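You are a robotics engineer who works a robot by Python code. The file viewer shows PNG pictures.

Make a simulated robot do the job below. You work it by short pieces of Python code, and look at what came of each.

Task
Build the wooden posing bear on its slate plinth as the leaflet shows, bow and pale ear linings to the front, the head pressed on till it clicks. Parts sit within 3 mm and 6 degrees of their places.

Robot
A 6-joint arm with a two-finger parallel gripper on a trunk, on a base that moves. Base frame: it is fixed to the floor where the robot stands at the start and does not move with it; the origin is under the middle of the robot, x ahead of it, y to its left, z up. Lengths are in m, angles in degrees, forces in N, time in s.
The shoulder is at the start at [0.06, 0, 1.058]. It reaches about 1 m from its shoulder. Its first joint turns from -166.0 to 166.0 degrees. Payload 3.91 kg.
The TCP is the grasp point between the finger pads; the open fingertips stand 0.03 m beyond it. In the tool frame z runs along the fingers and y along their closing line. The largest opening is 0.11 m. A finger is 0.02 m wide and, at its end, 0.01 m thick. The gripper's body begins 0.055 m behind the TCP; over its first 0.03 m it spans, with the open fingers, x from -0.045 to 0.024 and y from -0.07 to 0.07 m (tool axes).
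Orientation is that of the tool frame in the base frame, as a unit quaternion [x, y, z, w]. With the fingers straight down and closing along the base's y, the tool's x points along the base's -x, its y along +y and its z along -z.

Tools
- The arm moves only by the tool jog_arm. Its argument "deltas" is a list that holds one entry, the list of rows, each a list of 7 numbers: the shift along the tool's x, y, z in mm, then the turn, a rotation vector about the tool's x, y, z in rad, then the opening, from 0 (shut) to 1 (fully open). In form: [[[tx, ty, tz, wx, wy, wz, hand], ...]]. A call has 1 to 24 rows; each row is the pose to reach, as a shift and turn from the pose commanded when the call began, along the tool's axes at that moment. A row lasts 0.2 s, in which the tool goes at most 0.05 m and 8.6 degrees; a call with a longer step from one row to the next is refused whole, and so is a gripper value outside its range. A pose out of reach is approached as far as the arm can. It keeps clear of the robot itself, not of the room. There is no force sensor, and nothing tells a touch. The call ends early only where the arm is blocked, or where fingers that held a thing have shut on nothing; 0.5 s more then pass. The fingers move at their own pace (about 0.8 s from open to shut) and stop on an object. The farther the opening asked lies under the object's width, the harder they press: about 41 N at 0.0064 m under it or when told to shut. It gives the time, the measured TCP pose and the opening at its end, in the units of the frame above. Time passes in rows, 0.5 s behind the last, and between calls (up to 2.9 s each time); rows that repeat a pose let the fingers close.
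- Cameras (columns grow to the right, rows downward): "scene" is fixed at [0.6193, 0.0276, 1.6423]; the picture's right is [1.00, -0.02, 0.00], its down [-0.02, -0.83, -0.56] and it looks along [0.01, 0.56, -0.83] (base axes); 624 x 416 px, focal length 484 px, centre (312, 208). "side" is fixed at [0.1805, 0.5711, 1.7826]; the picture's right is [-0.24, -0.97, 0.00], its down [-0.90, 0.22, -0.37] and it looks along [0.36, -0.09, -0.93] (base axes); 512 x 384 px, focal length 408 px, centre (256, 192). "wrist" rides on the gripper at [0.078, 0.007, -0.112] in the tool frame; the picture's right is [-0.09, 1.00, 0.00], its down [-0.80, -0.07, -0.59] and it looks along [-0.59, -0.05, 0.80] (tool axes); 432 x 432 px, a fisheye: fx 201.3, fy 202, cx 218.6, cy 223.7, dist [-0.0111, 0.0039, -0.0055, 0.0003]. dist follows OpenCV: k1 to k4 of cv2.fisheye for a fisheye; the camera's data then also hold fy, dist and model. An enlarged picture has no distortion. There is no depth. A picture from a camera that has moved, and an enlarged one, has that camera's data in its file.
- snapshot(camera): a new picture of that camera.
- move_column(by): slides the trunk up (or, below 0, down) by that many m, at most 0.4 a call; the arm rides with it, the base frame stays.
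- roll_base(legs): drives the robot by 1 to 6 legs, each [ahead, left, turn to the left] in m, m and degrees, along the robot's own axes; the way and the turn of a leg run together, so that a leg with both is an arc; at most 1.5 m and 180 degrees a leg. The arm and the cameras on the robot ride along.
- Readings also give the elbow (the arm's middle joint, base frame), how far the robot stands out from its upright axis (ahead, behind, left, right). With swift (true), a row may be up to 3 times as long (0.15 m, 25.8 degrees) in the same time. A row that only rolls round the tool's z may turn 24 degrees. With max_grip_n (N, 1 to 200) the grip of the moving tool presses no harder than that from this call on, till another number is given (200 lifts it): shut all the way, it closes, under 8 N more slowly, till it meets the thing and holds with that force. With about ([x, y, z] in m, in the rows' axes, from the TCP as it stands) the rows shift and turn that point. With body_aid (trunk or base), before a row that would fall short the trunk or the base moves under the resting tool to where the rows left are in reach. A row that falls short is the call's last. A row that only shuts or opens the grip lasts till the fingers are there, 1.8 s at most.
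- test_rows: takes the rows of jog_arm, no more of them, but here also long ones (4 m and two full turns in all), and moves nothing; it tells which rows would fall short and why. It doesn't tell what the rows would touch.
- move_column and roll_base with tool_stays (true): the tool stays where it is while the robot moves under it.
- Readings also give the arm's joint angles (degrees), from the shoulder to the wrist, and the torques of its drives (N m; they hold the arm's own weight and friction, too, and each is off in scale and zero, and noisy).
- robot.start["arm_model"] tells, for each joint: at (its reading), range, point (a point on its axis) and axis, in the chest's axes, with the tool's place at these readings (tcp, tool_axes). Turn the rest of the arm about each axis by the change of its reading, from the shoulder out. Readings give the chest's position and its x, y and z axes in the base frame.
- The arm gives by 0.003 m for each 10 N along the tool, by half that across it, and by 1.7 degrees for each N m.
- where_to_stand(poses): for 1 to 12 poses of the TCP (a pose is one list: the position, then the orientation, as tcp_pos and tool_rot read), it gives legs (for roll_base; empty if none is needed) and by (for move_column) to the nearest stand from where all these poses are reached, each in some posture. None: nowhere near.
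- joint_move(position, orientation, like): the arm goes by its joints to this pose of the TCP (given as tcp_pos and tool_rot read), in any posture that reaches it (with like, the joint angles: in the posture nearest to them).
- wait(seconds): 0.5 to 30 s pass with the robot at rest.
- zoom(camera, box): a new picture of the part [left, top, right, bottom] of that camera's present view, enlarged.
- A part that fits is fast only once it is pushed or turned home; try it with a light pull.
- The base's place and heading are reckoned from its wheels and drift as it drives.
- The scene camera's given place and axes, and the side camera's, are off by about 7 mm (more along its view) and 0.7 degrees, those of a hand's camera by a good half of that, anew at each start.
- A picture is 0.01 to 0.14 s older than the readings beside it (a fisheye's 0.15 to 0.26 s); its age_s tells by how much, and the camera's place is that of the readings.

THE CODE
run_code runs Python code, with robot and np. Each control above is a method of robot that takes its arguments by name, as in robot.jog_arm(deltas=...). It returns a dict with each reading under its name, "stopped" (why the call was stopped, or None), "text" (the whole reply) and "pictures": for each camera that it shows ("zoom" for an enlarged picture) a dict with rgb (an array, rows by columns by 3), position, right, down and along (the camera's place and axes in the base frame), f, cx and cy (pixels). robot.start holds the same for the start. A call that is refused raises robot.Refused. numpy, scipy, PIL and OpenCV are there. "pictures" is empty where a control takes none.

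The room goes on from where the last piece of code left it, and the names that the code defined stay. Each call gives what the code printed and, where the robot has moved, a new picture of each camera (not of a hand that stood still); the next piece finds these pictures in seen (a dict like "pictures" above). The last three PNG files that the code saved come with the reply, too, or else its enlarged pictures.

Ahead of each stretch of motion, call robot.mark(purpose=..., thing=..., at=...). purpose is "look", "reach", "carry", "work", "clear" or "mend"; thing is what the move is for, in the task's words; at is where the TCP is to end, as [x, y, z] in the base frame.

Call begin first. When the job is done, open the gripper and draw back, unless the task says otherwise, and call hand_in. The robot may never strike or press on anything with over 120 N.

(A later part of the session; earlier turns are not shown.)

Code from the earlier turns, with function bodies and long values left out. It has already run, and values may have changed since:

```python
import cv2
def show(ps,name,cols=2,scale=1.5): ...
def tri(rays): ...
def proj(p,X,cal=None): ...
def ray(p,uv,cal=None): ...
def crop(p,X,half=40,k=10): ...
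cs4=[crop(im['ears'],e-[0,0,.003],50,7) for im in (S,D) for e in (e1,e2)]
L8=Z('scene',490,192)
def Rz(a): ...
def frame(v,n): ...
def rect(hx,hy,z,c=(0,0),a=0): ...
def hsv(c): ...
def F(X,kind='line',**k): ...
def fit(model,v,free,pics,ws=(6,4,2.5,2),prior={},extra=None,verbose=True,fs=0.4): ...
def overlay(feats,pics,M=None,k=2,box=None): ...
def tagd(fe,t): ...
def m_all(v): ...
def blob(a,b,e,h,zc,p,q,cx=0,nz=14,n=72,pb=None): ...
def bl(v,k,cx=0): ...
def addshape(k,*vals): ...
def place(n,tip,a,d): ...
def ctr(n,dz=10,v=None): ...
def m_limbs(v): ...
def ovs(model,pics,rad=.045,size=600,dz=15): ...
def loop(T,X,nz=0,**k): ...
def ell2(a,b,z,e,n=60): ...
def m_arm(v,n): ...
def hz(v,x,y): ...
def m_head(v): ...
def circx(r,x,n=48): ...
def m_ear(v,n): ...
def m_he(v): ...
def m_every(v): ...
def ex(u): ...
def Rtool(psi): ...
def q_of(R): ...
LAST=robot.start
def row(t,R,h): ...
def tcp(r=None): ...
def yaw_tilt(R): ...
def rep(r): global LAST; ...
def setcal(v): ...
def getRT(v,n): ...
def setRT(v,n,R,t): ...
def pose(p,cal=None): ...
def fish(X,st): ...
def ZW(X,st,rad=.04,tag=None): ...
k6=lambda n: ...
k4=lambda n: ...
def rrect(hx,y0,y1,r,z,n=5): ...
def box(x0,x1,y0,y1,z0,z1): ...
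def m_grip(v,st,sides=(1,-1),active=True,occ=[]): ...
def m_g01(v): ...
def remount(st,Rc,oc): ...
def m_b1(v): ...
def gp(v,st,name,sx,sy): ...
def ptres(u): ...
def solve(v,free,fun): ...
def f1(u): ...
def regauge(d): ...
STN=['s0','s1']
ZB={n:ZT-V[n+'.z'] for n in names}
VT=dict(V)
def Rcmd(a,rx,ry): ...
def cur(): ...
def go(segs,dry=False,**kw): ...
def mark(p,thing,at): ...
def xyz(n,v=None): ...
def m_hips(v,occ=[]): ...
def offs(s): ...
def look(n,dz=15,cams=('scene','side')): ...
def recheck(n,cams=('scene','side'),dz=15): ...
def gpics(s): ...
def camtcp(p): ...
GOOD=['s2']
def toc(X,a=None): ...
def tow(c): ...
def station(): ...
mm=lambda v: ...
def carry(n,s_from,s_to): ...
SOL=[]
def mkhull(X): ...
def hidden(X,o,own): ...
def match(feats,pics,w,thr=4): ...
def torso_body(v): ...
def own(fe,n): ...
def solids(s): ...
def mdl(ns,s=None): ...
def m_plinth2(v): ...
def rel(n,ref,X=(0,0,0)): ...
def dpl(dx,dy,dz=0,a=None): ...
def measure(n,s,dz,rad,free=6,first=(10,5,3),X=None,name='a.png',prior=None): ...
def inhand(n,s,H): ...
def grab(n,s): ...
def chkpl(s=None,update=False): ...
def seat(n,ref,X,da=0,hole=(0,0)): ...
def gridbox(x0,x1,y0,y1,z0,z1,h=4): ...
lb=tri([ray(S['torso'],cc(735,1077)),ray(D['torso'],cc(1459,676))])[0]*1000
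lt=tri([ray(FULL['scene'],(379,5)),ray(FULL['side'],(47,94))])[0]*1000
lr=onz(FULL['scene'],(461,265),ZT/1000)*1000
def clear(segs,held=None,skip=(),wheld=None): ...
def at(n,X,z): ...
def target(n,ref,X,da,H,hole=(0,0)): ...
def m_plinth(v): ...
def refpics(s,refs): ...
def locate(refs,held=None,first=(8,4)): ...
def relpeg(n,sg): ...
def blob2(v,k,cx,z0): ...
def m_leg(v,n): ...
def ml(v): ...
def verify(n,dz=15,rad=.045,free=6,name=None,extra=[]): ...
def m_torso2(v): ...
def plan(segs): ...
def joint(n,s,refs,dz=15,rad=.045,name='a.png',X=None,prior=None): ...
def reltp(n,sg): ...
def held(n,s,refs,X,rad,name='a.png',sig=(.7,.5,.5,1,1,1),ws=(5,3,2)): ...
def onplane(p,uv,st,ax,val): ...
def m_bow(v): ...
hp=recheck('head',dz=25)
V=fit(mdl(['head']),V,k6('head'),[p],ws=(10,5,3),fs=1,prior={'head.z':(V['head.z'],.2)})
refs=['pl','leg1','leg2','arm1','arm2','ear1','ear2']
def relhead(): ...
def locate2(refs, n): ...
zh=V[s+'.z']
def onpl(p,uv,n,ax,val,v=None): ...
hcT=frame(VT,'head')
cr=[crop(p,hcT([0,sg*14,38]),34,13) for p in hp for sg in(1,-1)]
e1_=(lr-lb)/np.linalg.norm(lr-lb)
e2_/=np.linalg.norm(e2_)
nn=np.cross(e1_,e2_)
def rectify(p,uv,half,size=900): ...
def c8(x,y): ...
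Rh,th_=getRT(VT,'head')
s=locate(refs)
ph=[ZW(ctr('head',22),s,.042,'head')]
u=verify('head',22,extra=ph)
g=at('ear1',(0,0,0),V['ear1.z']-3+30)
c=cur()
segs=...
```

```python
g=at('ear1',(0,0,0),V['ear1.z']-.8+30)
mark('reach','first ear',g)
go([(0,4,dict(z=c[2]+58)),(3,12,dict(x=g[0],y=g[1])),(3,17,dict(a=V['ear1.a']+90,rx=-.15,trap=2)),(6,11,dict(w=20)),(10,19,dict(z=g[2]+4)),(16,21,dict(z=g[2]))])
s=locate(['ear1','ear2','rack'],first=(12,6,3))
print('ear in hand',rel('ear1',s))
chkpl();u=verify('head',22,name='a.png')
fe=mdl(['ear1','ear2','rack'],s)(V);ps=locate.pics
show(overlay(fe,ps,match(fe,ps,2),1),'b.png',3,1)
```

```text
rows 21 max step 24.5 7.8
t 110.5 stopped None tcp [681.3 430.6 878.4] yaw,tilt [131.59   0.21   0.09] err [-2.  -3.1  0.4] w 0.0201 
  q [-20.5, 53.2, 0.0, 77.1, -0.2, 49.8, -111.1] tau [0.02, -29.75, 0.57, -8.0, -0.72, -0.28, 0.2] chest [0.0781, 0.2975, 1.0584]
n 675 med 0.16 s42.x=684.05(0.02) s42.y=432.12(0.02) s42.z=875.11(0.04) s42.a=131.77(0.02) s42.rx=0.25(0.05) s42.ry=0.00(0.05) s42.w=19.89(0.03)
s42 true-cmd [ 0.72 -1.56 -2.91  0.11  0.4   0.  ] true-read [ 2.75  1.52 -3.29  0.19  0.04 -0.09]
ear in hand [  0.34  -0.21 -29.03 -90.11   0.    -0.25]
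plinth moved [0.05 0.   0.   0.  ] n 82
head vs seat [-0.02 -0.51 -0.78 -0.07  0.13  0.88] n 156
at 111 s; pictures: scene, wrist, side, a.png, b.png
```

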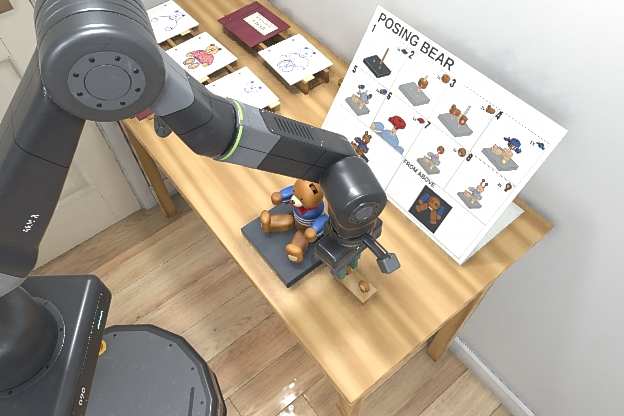

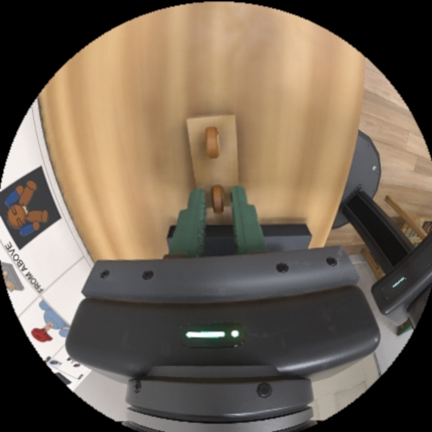

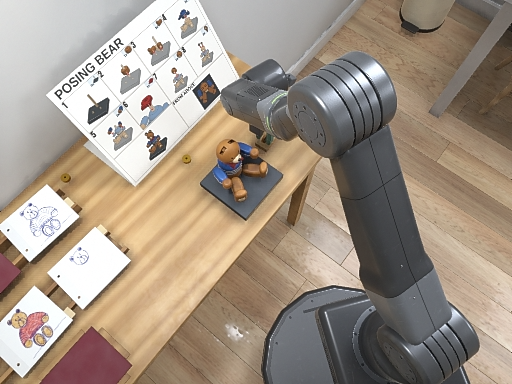

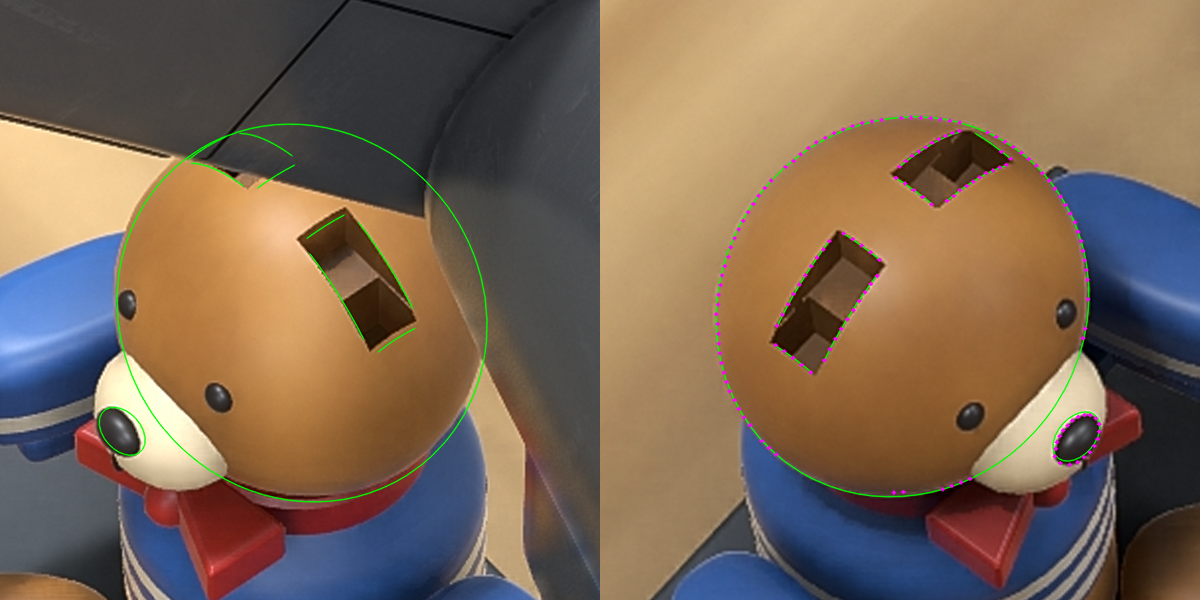

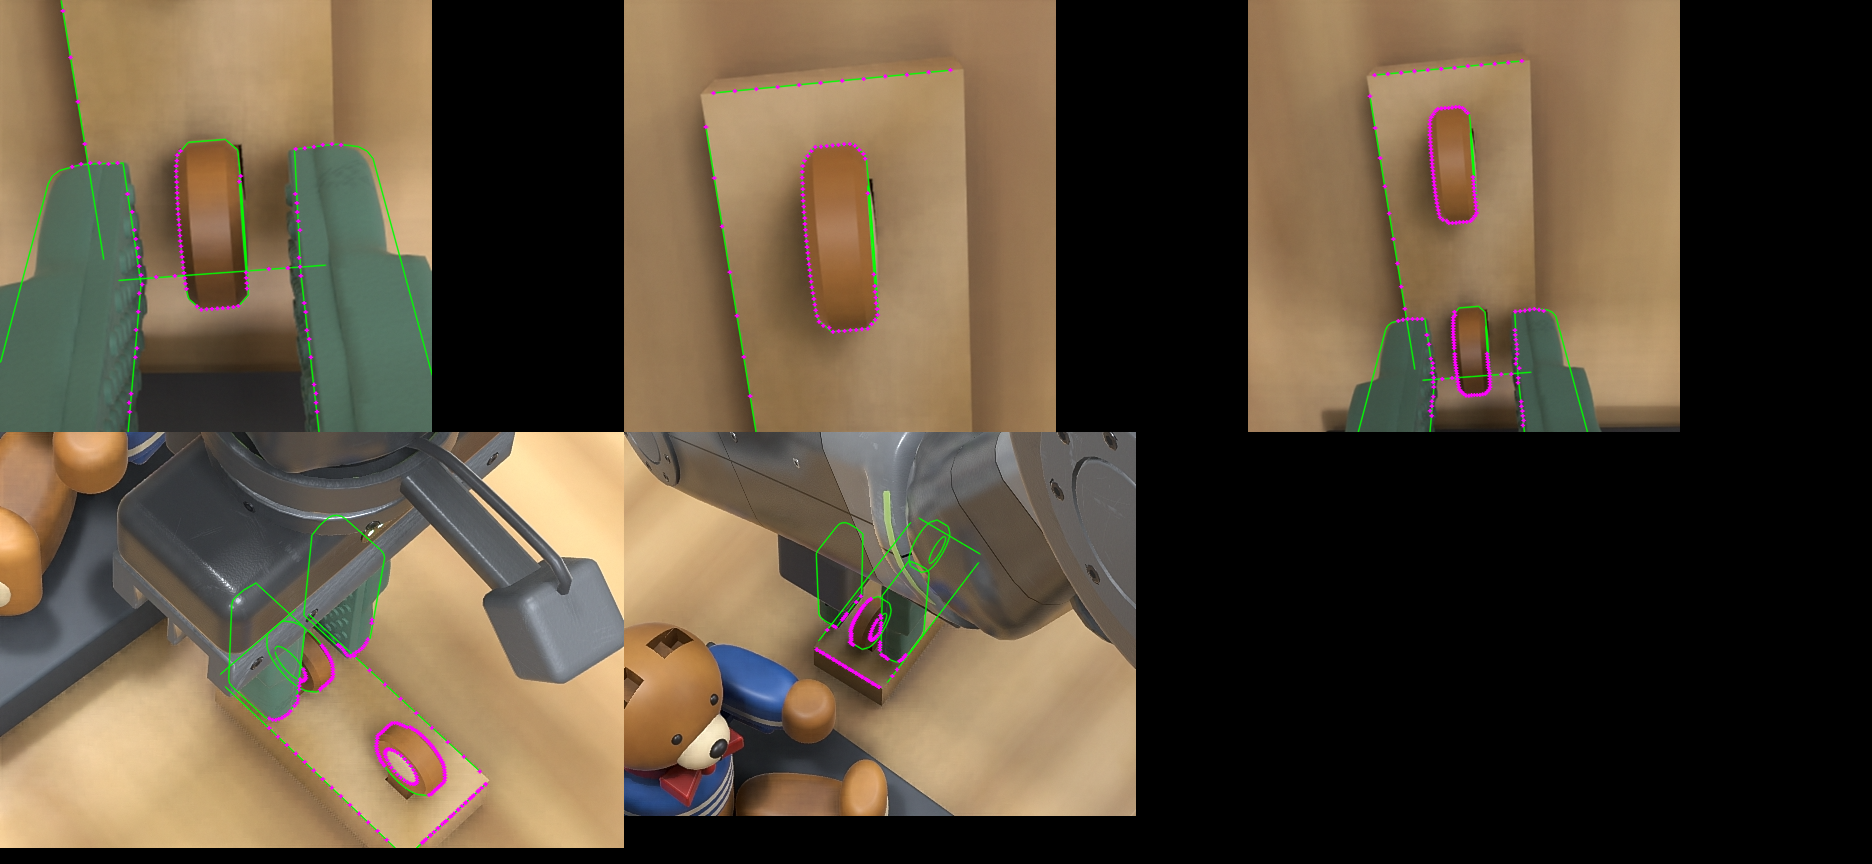

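```python
GOOD.append(s)
SOL[:]=[x for x in SOL if x[0]!='arm']
hq=look('head',22);uv=proj(hq[0],ctr('head',22));k_=.045*hq[0]['f']/.86/300
hq[0]['mask']=[uv+k_*(np.array([[0,125],[420,225],[450,320],[600,600],[600,0],[0,0]])-300)]
V=fit(mdl(['head']),V,k6('head')+['nose.x','nose.z','nose.ra','nose.rb','nose.rz'],hq,ws=(5,3,2,1.5));e=relhead()
show(overlay(m_head(V),hq,fit.M,box=(ctr('head',22),.04,600)),'b.png',2,1)
H=grab('ear1',s);H[1][1]=0;H[1][2]+=.3;H=(Rz(-90),H[1])
ZB['ear1']=ZB['ear2']=-24.4
SK={sg:np.array([-.1,sg*18.3,27.]) for sg in(1,-1)}
go([(0,1,dict(w=0))],max_grip_n=15)
assert LAST['width']>.004
g=target('ear1','head',SK[1]+[0,0,22],0,H);print(g)
c=cur()
segs=[(0,3,dict(z=c[2]+14)),(2,9,dict(z=g[2]+14)),(5,13,dict(x=g[0],y=g[1],a=g[3],rx=-.25)),(12,17,dict(z=g[2]))]
clear(segs,'ear1',wheld=6)
mark('carry','first ear into its socket',g-[0,0,22,0,0,0])
go(segs)
def m_ear(v,n):
    T=frame(v,n);r=v['ear.r'];t=v['ear.t'];c=v['ear.c']
    N=np.tile([-1.,0,0],(30,1));L=v['ear.L'];w=v['ear.w']
    return [F(T(np.r_[circx(r,t-c),circx(r,c-t),circx(r-v['ear.c2'],t),circx(r-v['ear.c2'],-t)]),'sil',col='brown',name=n,occ=[n+'st']),
            F(T(np.r_[rect(w,w,-9),rect(w,w,2-L),rect(v['ear.tip'],v['ear.tip'],-L)]),'sil' if n==FREE_EAR else 'hid',name=n+'st',occ=[n],n=50),
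            F(T(circx(v['ear.rl'],-t-v['ear.tl'],30)+[0,0,v['ear.zl']]),N=(T(N)-T(0*N))*1000)]
V.update({'ear.L':24.4,'ear.w':4.05,'ear.tip':2.8});FREE_EAR='ear1'
refs=['head','pl','leg1','leg2','arm2','ear2']
s=locate(refs,'ear1');held('ear1',s,refs,(0,0,-14),.028,sig=(.7,.3,.7,.5,1,.5),ws=(5,3,2))
def relear(n,sg):
    x=rel(n,'head',(0,0,-V['ear.L']));x[:3]-=SK[sg];print('vs socket',x,'in hand',rel(n,STN[-1]));return x
e=relear('ear1',1)
```

```text
n 229 med 0.17 head.x=619.38(0.06) head.y=537.50(0.05) head.z=926.30(0.04) head.a=37.16(0.07) head.rx=-0.12(0.08) head.ry=0.90(0.09) nose.x=-33.99(0.06) nose.z=17.38(0.12) nose.ra=2.38(0.06) nose.rb=4.30(0.07) nose.rz=3.83(0.19)
vs plinth [-0.55 -0.08 84.47 -0.09 -0.12  0.9 ] in hand [121.68 -21.72  48.64 -94.62  -0.09   0.65]
rows 1 max step 0.0 0.0
t 111.9 stopped None tcp [681.6 430.2 879.2] yaw,tilt [131.84   0.     0.  ] err [-1.7 -3.5  1.2] w 0.0071 
  q [-20.3, 53.0, 0.0, 77.4, 0.0, 49.5, -111.4] tau [-0.01, -30.2, 0.55, -8.7, -0.77, -0.1, 0.15] chest [0.0781, 0.2975, 1.0584]
[ 609.2524  551.4634 1029.5917  127.1565    0.        0.    ]
clearances {('hand', 'rack'): (14.0, 0.0), ('held', 'table'): (5.2, 0.0), ('held', 'rack'): (-7.6, 0.75), ('held', 'head'): (2.1, 17.0)}
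rows 17 max step 34.1 0.9
t 115.6 stopped None tcp [ 607.5  550.2 1029.9] yaw,tilt [127.38  -0.05  -0.15] err [-1.8 -1.3  0.3] w 0.0071 
  q [-35.1, 37.5, 0.0, 76.9, 0.1, 65.5, -92.4] tau [0.16, -26.03, 0.87, -10.71, -0.85, -0.29, 0.1] chest [0.0776, 0.2979, 1.0584]
n 1348 med 0.27 s43.x=609.46(0.01) s43.y=551.77(0.02) s43.z=1028.82(0.04) s43.a=127.47(0.01) s43.rx=-0.03(0.01) s43.ry=-0.07(0.01) s43.w=5.54(0.05)
s43 true-cmd [ 0.21  0.31 -0.77  0.31  0.22 -0.07] true-read [ 1.96  1.57 -1.08  0.08  0.02  0.08]
n 1762 med 0.28 s43.x=609.48(0.02) s43.y=551.71(0.03) s43.z=1028.97(0.05) s43.a=127.46(0.01) s43.rx=-0.05(0.01) s43.ry=-0.09(0.01) ear1.x=609.32(0.05) ear1.y=552.25(0.07) ear1.z=1000.34(0.10) ear1.a=37.44(0.16) ear1.rx=0.35(0.19) ear1.ry=-0.20(0.14)
s43 true-cmd [ 0.23  0.25 -0.62  0.31  0.2  -0.09] true-read [ 1.98  1.51 -0.93  0.08  0.01  0.07]
vs socket [ 0.3  -0.42 22.69  0.28  0.46 -1.1 ] in hand [  0.48  -0.17 -28.63 -90.03   0.26  -0.15]
at 116 s; pictures: scene, wrist, side, b.png, a.png
```

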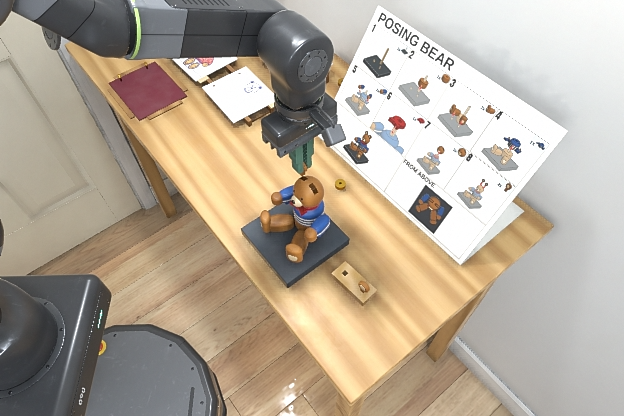

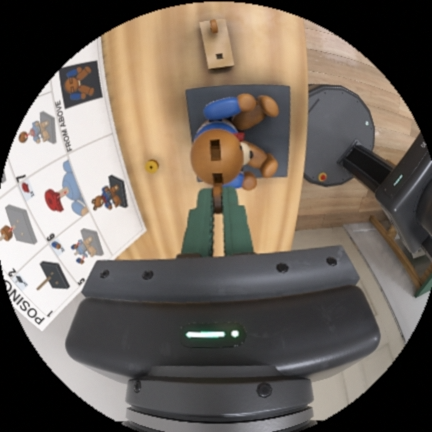

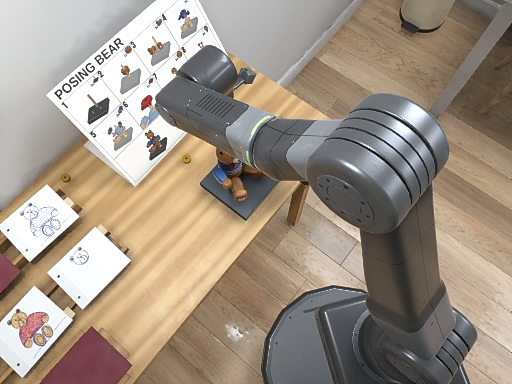

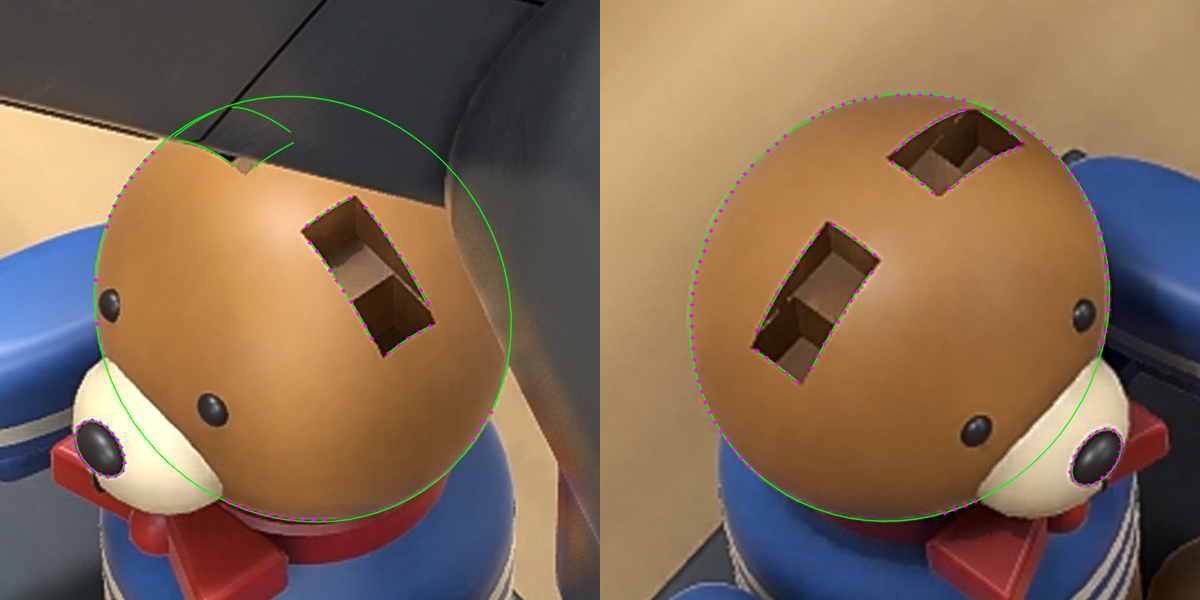

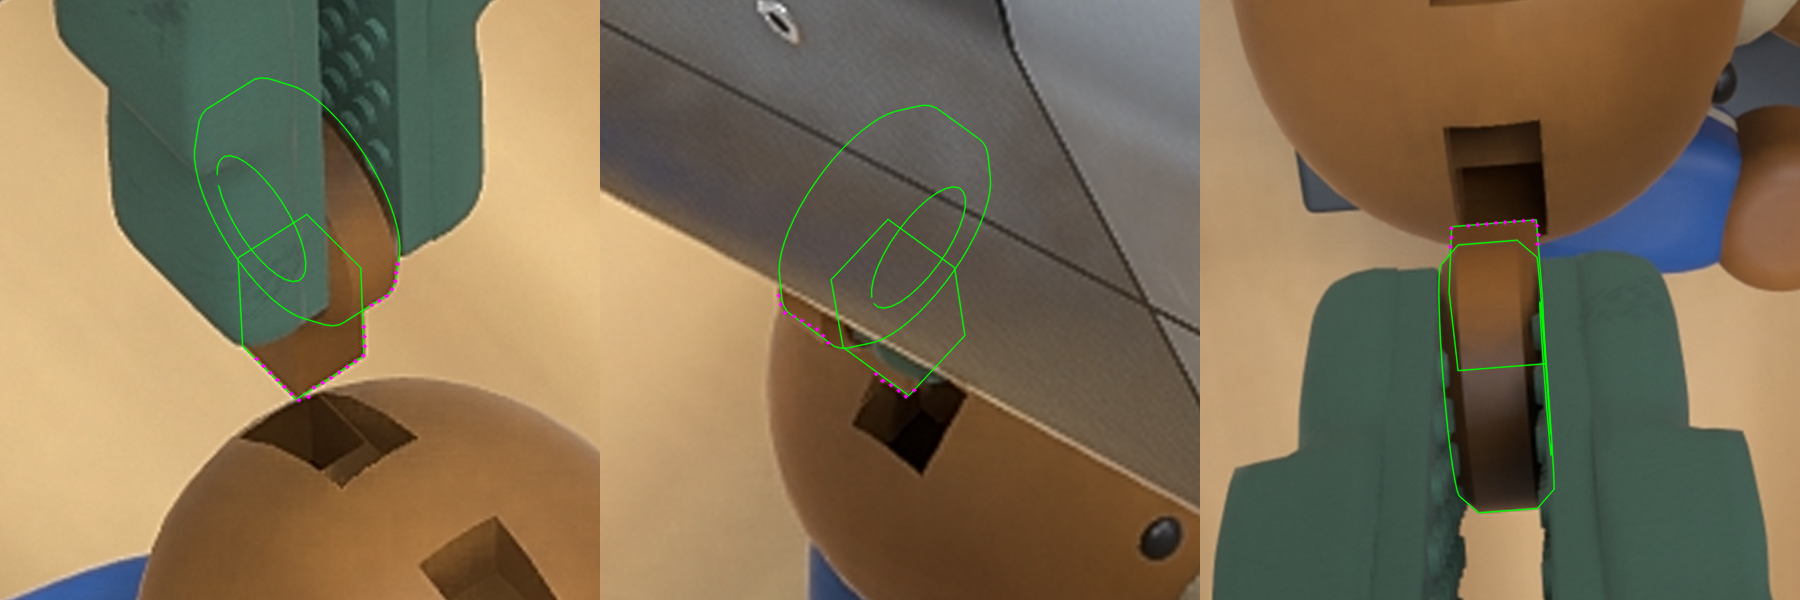

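```python
H=grab('ear1',s)
c=cur();d=dpl(-.4,.35,-21.2)
go([(0,2,dict(x=c[0]+d[0],y=c[1]+d[1],a=c[3]-.2)),(0,9,dict(z=c[2]+d[2]))])
FREE_EAR=None
s=locate(refs,'ear1');held('ear1',s,refs,(0,0,-5),.028,sig=(.7,.3,.7,.5,1,.5),ws=(5,3,2));e=relear('ear1',1)
```

```text
rows 9 max step 3.6 0.1
t 117.5 stopped None tcp [ 607.1  550.  1009.1] yaw,tilt [126.92  -0.05  -0.15] err [-1.6 -1.5  0.4] w 0.0071 
  q [-35.0, 38.9, 0.0, 78.2, 0.1, 62.8, -91.9] tau [0.09, -26.61, 0.99, -10.72, -0.86, -0.16, 0.13] chest [0.0776, 0.2979, 1.0584]
n 1257 med 0.34 s44.x=608.44(0.01) s44.y=551.52(0.02) s44.z=1008.85(0.04) s44.a=126.96(0.01) s44.rx=-0.04(0.01) s44.ry=-0.07(0.01) s44.w=6.16(0.08)
s44 true-cmd [-0.29  0.02  0.16  0.01  0.21 -0.07] true-read [ 1.34  1.52 -0.25  0.04  0.01  0.08]
n 1548 med 0.38 s44.x=608.47(0.02) s44.y=551.57(0.03) s44.z=1008.75(0.05) s44.a=126.96(0.01) s44.rx=-0.01(0.01) s44.ry=-0.06(0.01) ear1.x=608.27(0.07) ear1.y=552.22(0.11) ear1.z=979.90(0.19) ear1.a=36.95(0.17) ear1.rx=0.31(0.33) ear1.ry=-0.16(0.17)
s44 true-cmd [-0.26  0.07  0.06 -0.    0.24 -0.06] true-read [ 1.37  1.57 -0.35  0.03  0.04  0.1 ]
vs socket [-0.26  0.21  2.24 -0.21  0.43 -1.06] in hand [  0.61  -0.22 -28.84 -90.01   0.25  -0.16]
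at 118 s; pictures: scene, wrist, side, a.png
```

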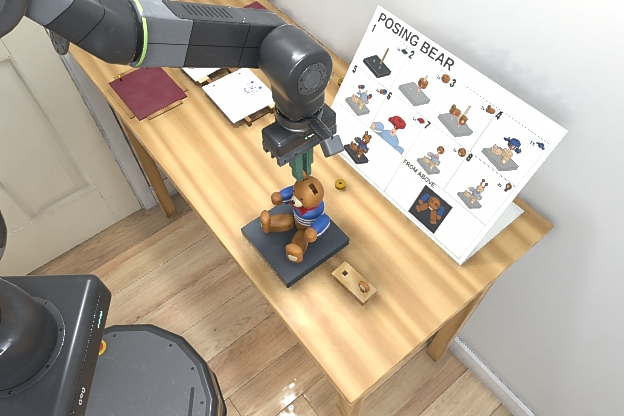

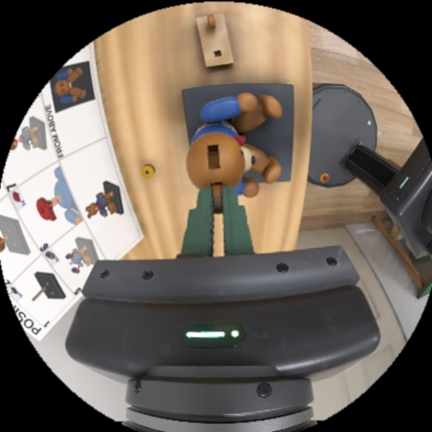

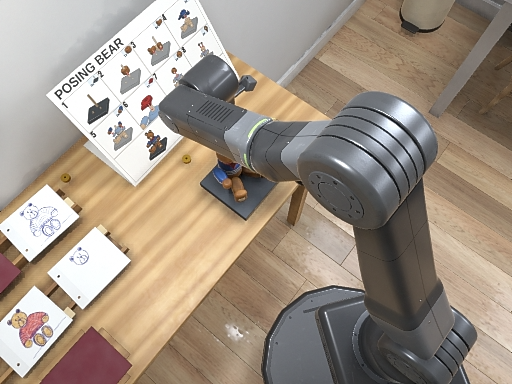

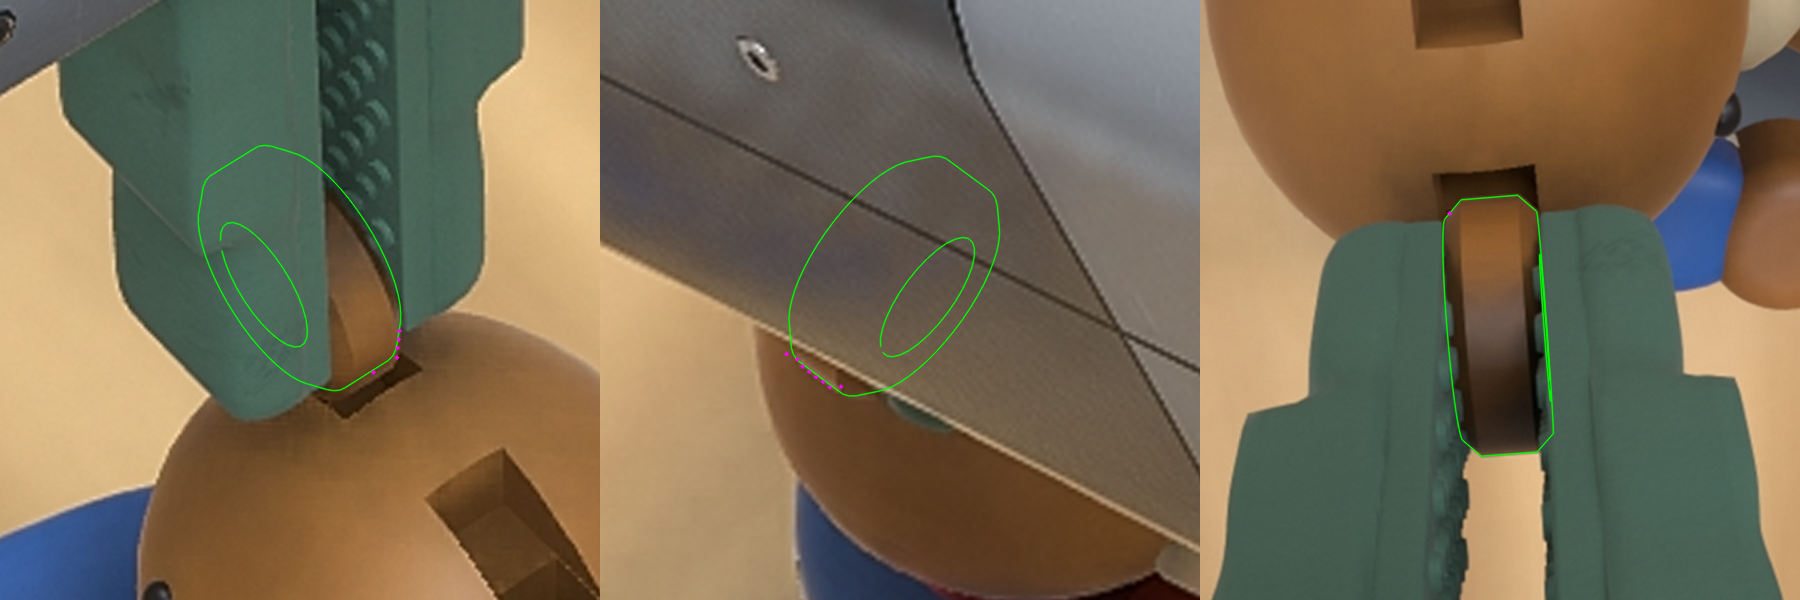

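```python
c=cur();mark('clear','first ear',c)
go([(0,1,dict(w=20))])
V['ear1.z']-=2
s=locate(refs);GOOD.append(s)
g=at('ear2',(0,0,0),V['ear2.z']-.8+30)
segs=[(0,3,dict(z=c[2]+26)),(2,10,dict(x=g[0],y=g[1],a=V['ear2.a']+90)),(6,15,dict(z=g[2]+4)),(12,17,dict(z=g[2]))]
clear(segs);recheck('ear2',('scene',),0);recheck('rack',('scene',),0)
```

```text
rows 1 max step 0.0 0.0
t 118.3 stopped None tcp [ 607.2  550.1 1009.3] yaw,tilt [126.92   0.     0.  ] err [-1.5 -1.4  0.6] w 0.02 
  q [-35.0, 39.0, 0.0, 78.1, 0.1, 62.9, -91.9] tau [-0.13, -26.5, 0.79, -9.74, -0.81, -0.19, 0.18] chest [0.0776, 0.2979, 1.0584]
n 1335 med 0.36 s45.x=609.09(0.01) s45.y=551.41(0.02) s45.z=1007.43(0.04) s45.a=126.96(0.01) s45.rx=0.11(0.01) s45.ry=-0.06(0.01) s45.w=19.37(0.03)
s45 true-cmd [ 0.36 -0.09 -1.25  0.    0.36 -0.06] true-read [ 1.89  1.31 -1.87  0.04  0.11 -0.06]
clearances {('hand', 'head'): (5.9, 0.0), ('hand', 'ear1'): (7.2, 0.0), ('hand', 'ear2'): (7.5, 17.0), ('hand', 'rack'): (14.1, 17.0)}
ear2 n 93 [-0.23 -0.16  0.    0.52]
rack n 76 [-0.3  -0.25  0.    0.29]
at 118 s; pictures: scene, wrist, side, 758_zoom.png, 759_zoom.png, 760_zoom.png
```

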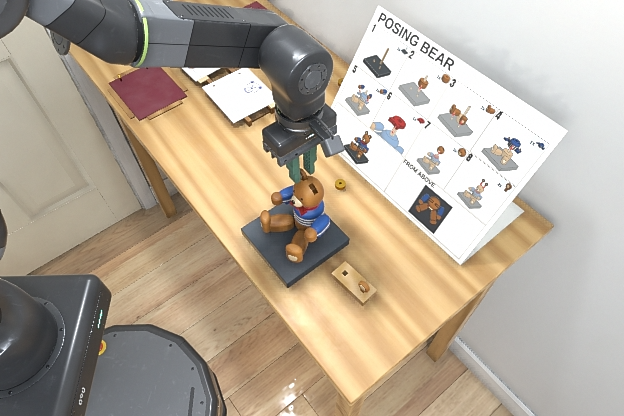

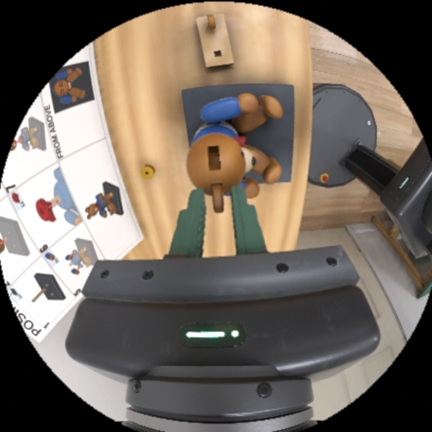

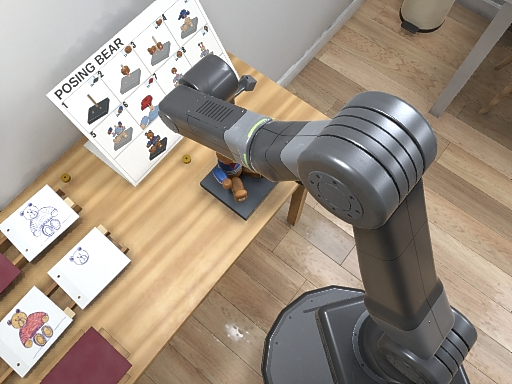

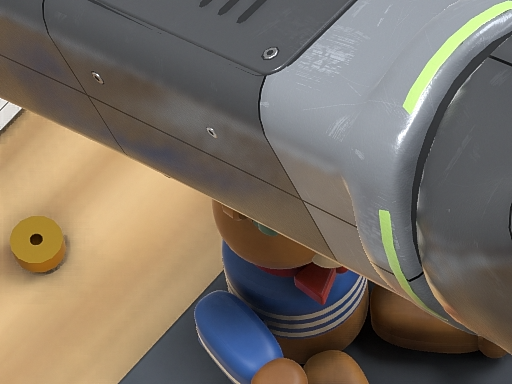

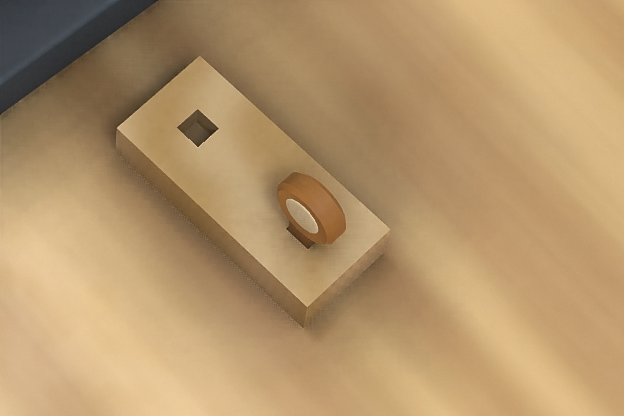

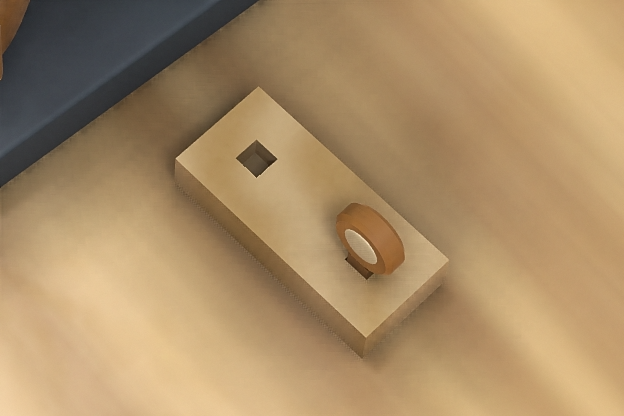

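```python
V=fit(mdl(['ear2','rack']),V,[n+'.'+k for n in('ear2','rack') for k in 'xya'],look('rack',0,('scene',)),ws=(4,2))
g=at('ear2',(0,0,0),V['ear2.z']-.8+30)
mark('reach','second ear',g)
go([(0,3,dict(z=c[2]+26)),(2,10,dict(x=g[0],y=g[1],a=V['ear2.a']+90)),(6,15,dict(z=g[2]+4)),(12,17,dict(z=g[2]))])
s=locate(['ear2','rack'],first=(12,6,3))
print('ear in hand',rel('ear2',s))
chkpl();SOL[:]=[x for x in SOL if x[0]!='arm']
ps=look('ear1',0,('side',));u=fit(mdl(['ear1']),V,['ear1.z','ear1.a'],ps,ws=(5,3,2));setcal(V)
show(overlay(m_ear(u,'ear1'),look('ear1',0),None,box=(ctr('ear1',-5),.04,600)),'a.png',2,1)
for k in k4('ear1'): V[k]=u[k]
e=relear('ear1',1)
```

```text
n 169 med 0.04 ear2.x=714.57(0.02) ear2.y=397.42(0.02) ear2.a=42.06(0.20) rack.x=699.05(0.02) rack.y=414.79(0.02) rack.a=41.83(0.06)
rows 17 max step 35.7 1.0
t 122.1 stopped None tcp [711.4 397.1 878.3] yaw,tilt [132.2   -0.16  -0.2 ] err [-2.2 -2.2  0.4] w 0.02 
  q [-16.0, 55.2, 0.0, 72.5, 0.4, 52.1, -116.3] tau [-0.21, -31.64, 0.82, -8.69, -0.76, -0.28, 0.19] chest [0.0782, 0.2974, 1.0584]
n 421 med 0.16 s46.x=714.70(0.05) s46.y=396.80(0.06) s46.z=875.45(0.10) s46.a=132.37(0.07) s46.rx=-0.07(0.07) s46.ry=-0.13(0.06) s46.w=19.90(0.02)
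s46 true-cmd [ 1.12 -2.53 -2.5   0.31  0.18 -0.13] true-read [ 3.3  -0.3  -2.85  0.17  0.09  0.06]
ear in hand [  0.48  -0.28 -29.39 -90.31  -0.13   0.07]
plinth moved [ 0.06 -0.03  0.   -0.02] n 74
n 81 med 0.25 ear1.z=977.29(0.06) ear1.a=37.98(0.32)
vs socket [-0.22  0.21 -0.37  0.83  0.41 -1.06] in hand [186.79 -26.23 101.37 -94.39   0.17  -0.1 ]
at 122 s; pictures: scene, wrist, side, a.png
```

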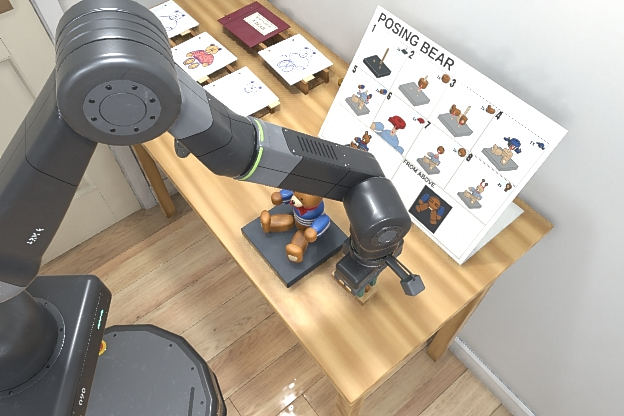

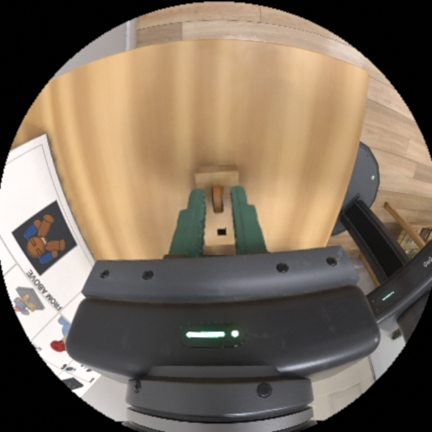

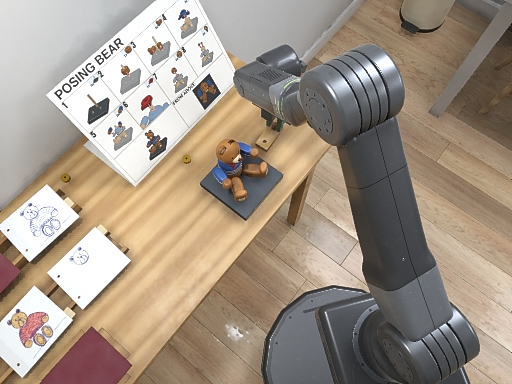

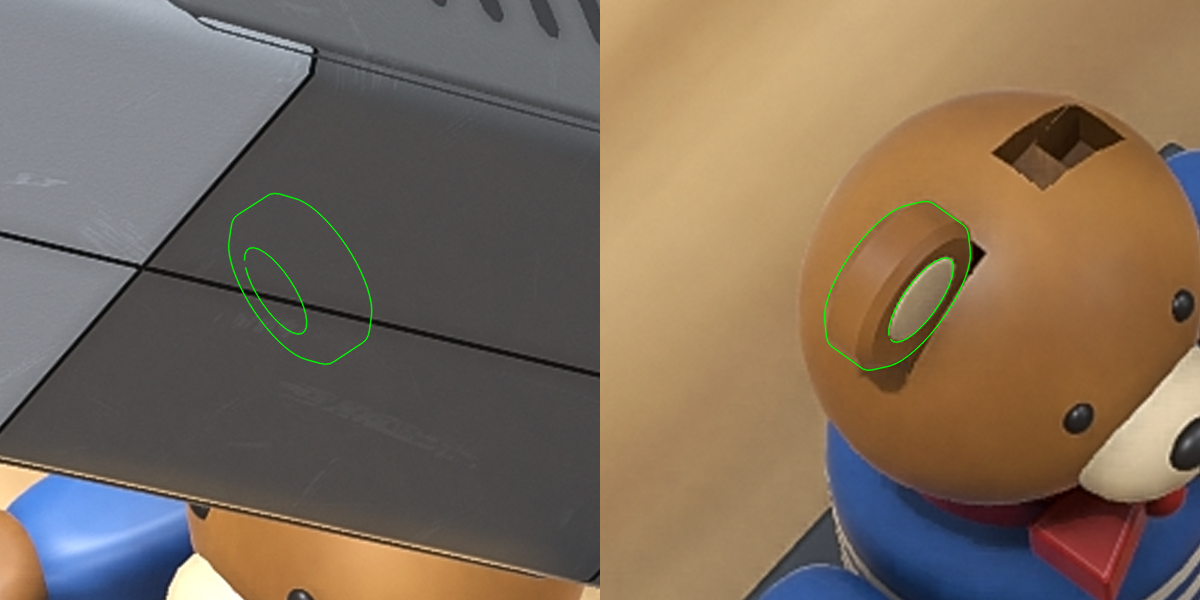

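```python
GOOD.append(s)
H=grab('ear2',s);H[1][1]=-.15;H[1][2]+=.4;H=(Rz(-90),H[1])
go([(0,1,dict(w=0))],max_grip_n=15)
assert LAST['width']>.004
g=target('ear2','head',SK[-1]+[-.2,0,22],0,H);print(g)
c=cur()
segs=[(0,3,dict(z=c[2]+14)),(2,9,dict(z=g[2]+14)),(4,13,dict(x=g[0],y=g[1],a=g[3])),(12,17,dict(z=g[2]))]
clear(segs,'ear2',wheld=6)
mark('carry','second ear into its socket',g-[0,0,22,0,0,0])
go(segs)
FREE_EAR='ear2'
refs=['head','pl','leg1','leg2','arm2','rack']
s=locate(refs,'ear2');held('ear2',s,refs,(0,0,-14),.028,sig=(.7,.3,.7,.5,1,.5),ws=(5,3,2))
e=relear('ear2',-1)
```

```text
rows 1 max step 0.0 0.0
t 123.7 stopped None tcp [711.7 397.6 878.8] yaw,tilt [132.1   -0.15   0.06] err [-1.9 -1.7  0.9] w 0.0068 
  q [-16.1, 55.2, 0.0, 72.5, 0.1, 52.0, -116.1] tau [-0.33, -30.13, 0.73, -8.97, -0.71, -0.3, 0.17] chest [0.078, 0.2973, 1.0584]
[ 630.7593  522.5474 1029.8931  127.1565    0.        0.    ]
clearances {('hand', 'rack'): (14.3, 0.0), ('held', 'table'): (6.7, 0.0), ('held', 'rack'): (-7.7, 0.5), ('held', 'head'): (4.4, 17.0)}
rows 17 max step 36.3 0.9
t 127.4 stopped None tcp [ 629.7  521.2 1030. ] yaw,tilt [127.28  -0.2    0.15] err [-1.1 -1.3  0.1] w 0.0068 
  q [-31.2, 38.1, 0.0, 75.7, -0.1, 65.9, -96.0] tau [-0.08, -26.2, 0.94, -10.87, -0.81, -0.25, 0.13] chest [0.0777, 0.2978, 1.0584]
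n 1474 med 0.29 s47.x=630.78(0.02) s47.y=522.21(0.02) s47.z=1028.90(0.04) s47.a=127.30(0.01) s47.rx=-0.18(0.01) s47.ry=0.05(0.01) s47.w=5.69(0.05)
s47 true-cmd [ 0.02 -0.34 -0.99  0.14  0.07  0.05] true-read [ 1.08  1.01 -1.1   0.02  0.03 -0.1 ]
n 2055 med 0.29 s47.x=630.80(0.02) s47.y=522.21(0.03) s47.z=1028.95(0.04) s47.a=127.29(0.01) s47.rx=-0.17(0.01) s47.ry=0.06(0.01) ear2.x=631.08(0.05) ear2.y=522.18(0.07) ear2.z=1000.36(0.08) ear2.a=37.32(0.16) ear2.rx=0.25(0.18) ear2.ry=-0.19(0.13)
s47 true-cmd [ 0.04 -0.34 -0.94  0.13  0.08  0.06] true-read [ 1.1   1.01 -1.05  0.01  0.03 -0.1 ]
vs socket [-0.52 -0.97 22.62  0.16  0.37 -1.09] in hand [ -0.16  -0.12 -28.59 -89.97   0.31  -0.02]
at 127 s; pictures: scene, wrist, side, a.png
```

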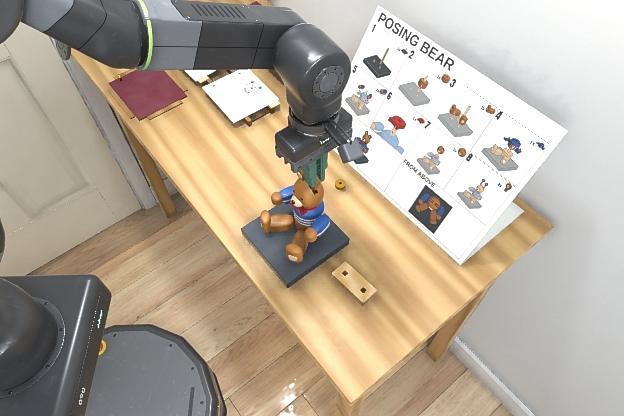

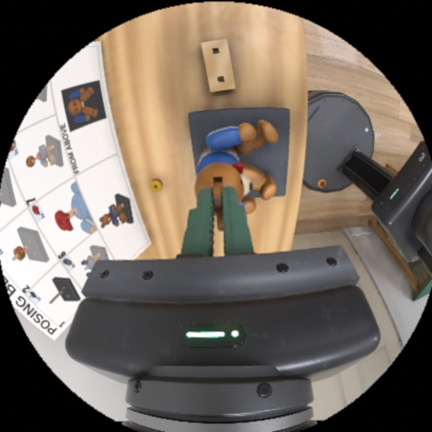

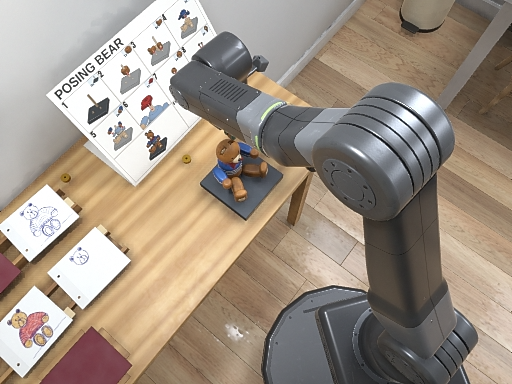

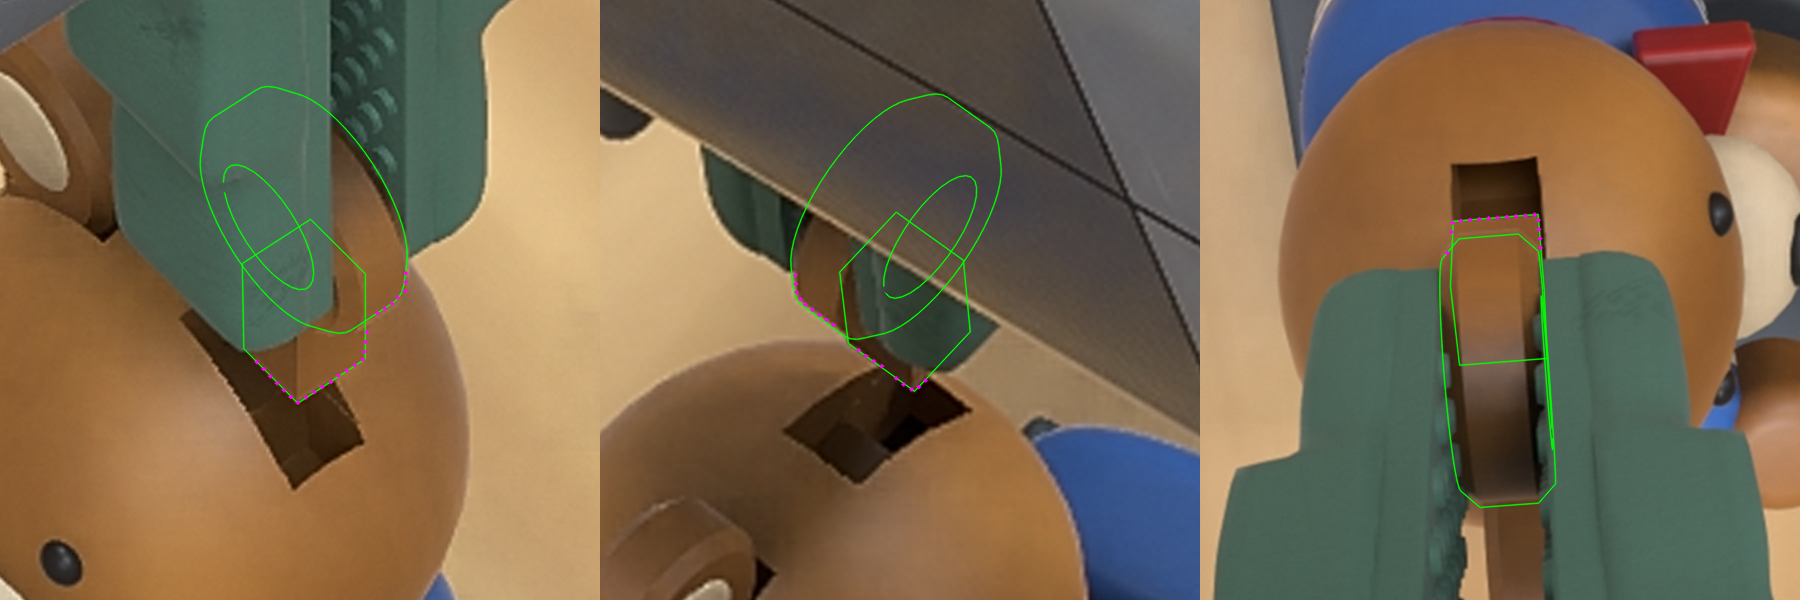

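```python
H=grab('ear2',s)
c=cur();d=dpl(.3,.85,-21.8)
go([(0,2,dict(x=c[0]+d[0],y=c[1]+d[1],a=c[3]-.1)),(0,9,dict(z=c[2]+d[2]))])
FREE_EAR=None
s=locate(refs,'ear2');held('ear2',s,refs,(0,0,-5),.028,sig=(.7,.3,.7,.5,1,.5),ws=(5,3,2));e=relear('ear2',-1)
```

```text
rows 9 max step 3.7 0.0
t 129.5 stopped None tcp [ 629.   521.4 1009.1] yaw,tilt [127.28  -0.2    0.15] err [-1.5 -2.   0.7] w 0.0068 
  q [-31.4, 39.7, 0.0, 77.0, -0.1, 63.1, -95.9] tau [-0.74, -26.67, 0.96, -10.29, -0.75, -0.26, 0.18] chest [0.0777, 0.2977, 1.0584]
n 1306 med 0.3 s48.x=631.01(0.02) s48.y=523.49(0.02) s48.z=1007.21(0.04) s48.a=127.35(0.01) s48.rx=-0.10(0.01) s48.ry=0.00(0.01) s48.w=6.12(0.04)
s48 true-cmd [ 0.52  0.1  -1.18  0.29  0.15  0.  ] true-read [ 2.01  2.09 -1.89  0.07  0.11 -0.15]
n 1771 med 0.33 s48.x=631.10(0.02) s48.y=523.53(0.03) s48.z=1007.07(0.04) s48.a=127.32(0.01) s48.rx=-0.05(0.01) s48.ry=-0.01(0.01) ear2.x=631.50(0.08) ear2.y=523.24(0.09) ear2.z=978.19(0.20) ear2.a=37.34(0.17) ear2.rx=0.32(0.33) ear2.ry=-0.06(0.17)
s48 true-cmd [ 0.61  0.13 -1.32  0.27  0.2  -0.01] true-read [ 2.1   2.13 -2.03  0.04  0.16 -0.17]
vs socket [ 0.75 -0.31  0.47  0.18  0.43 -0.96] in hand [ -0.48  -0.12 -28.89 -89.99   0.31  -0.01]
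at 130 s; pictures: scene, wrist, side, a.png
```

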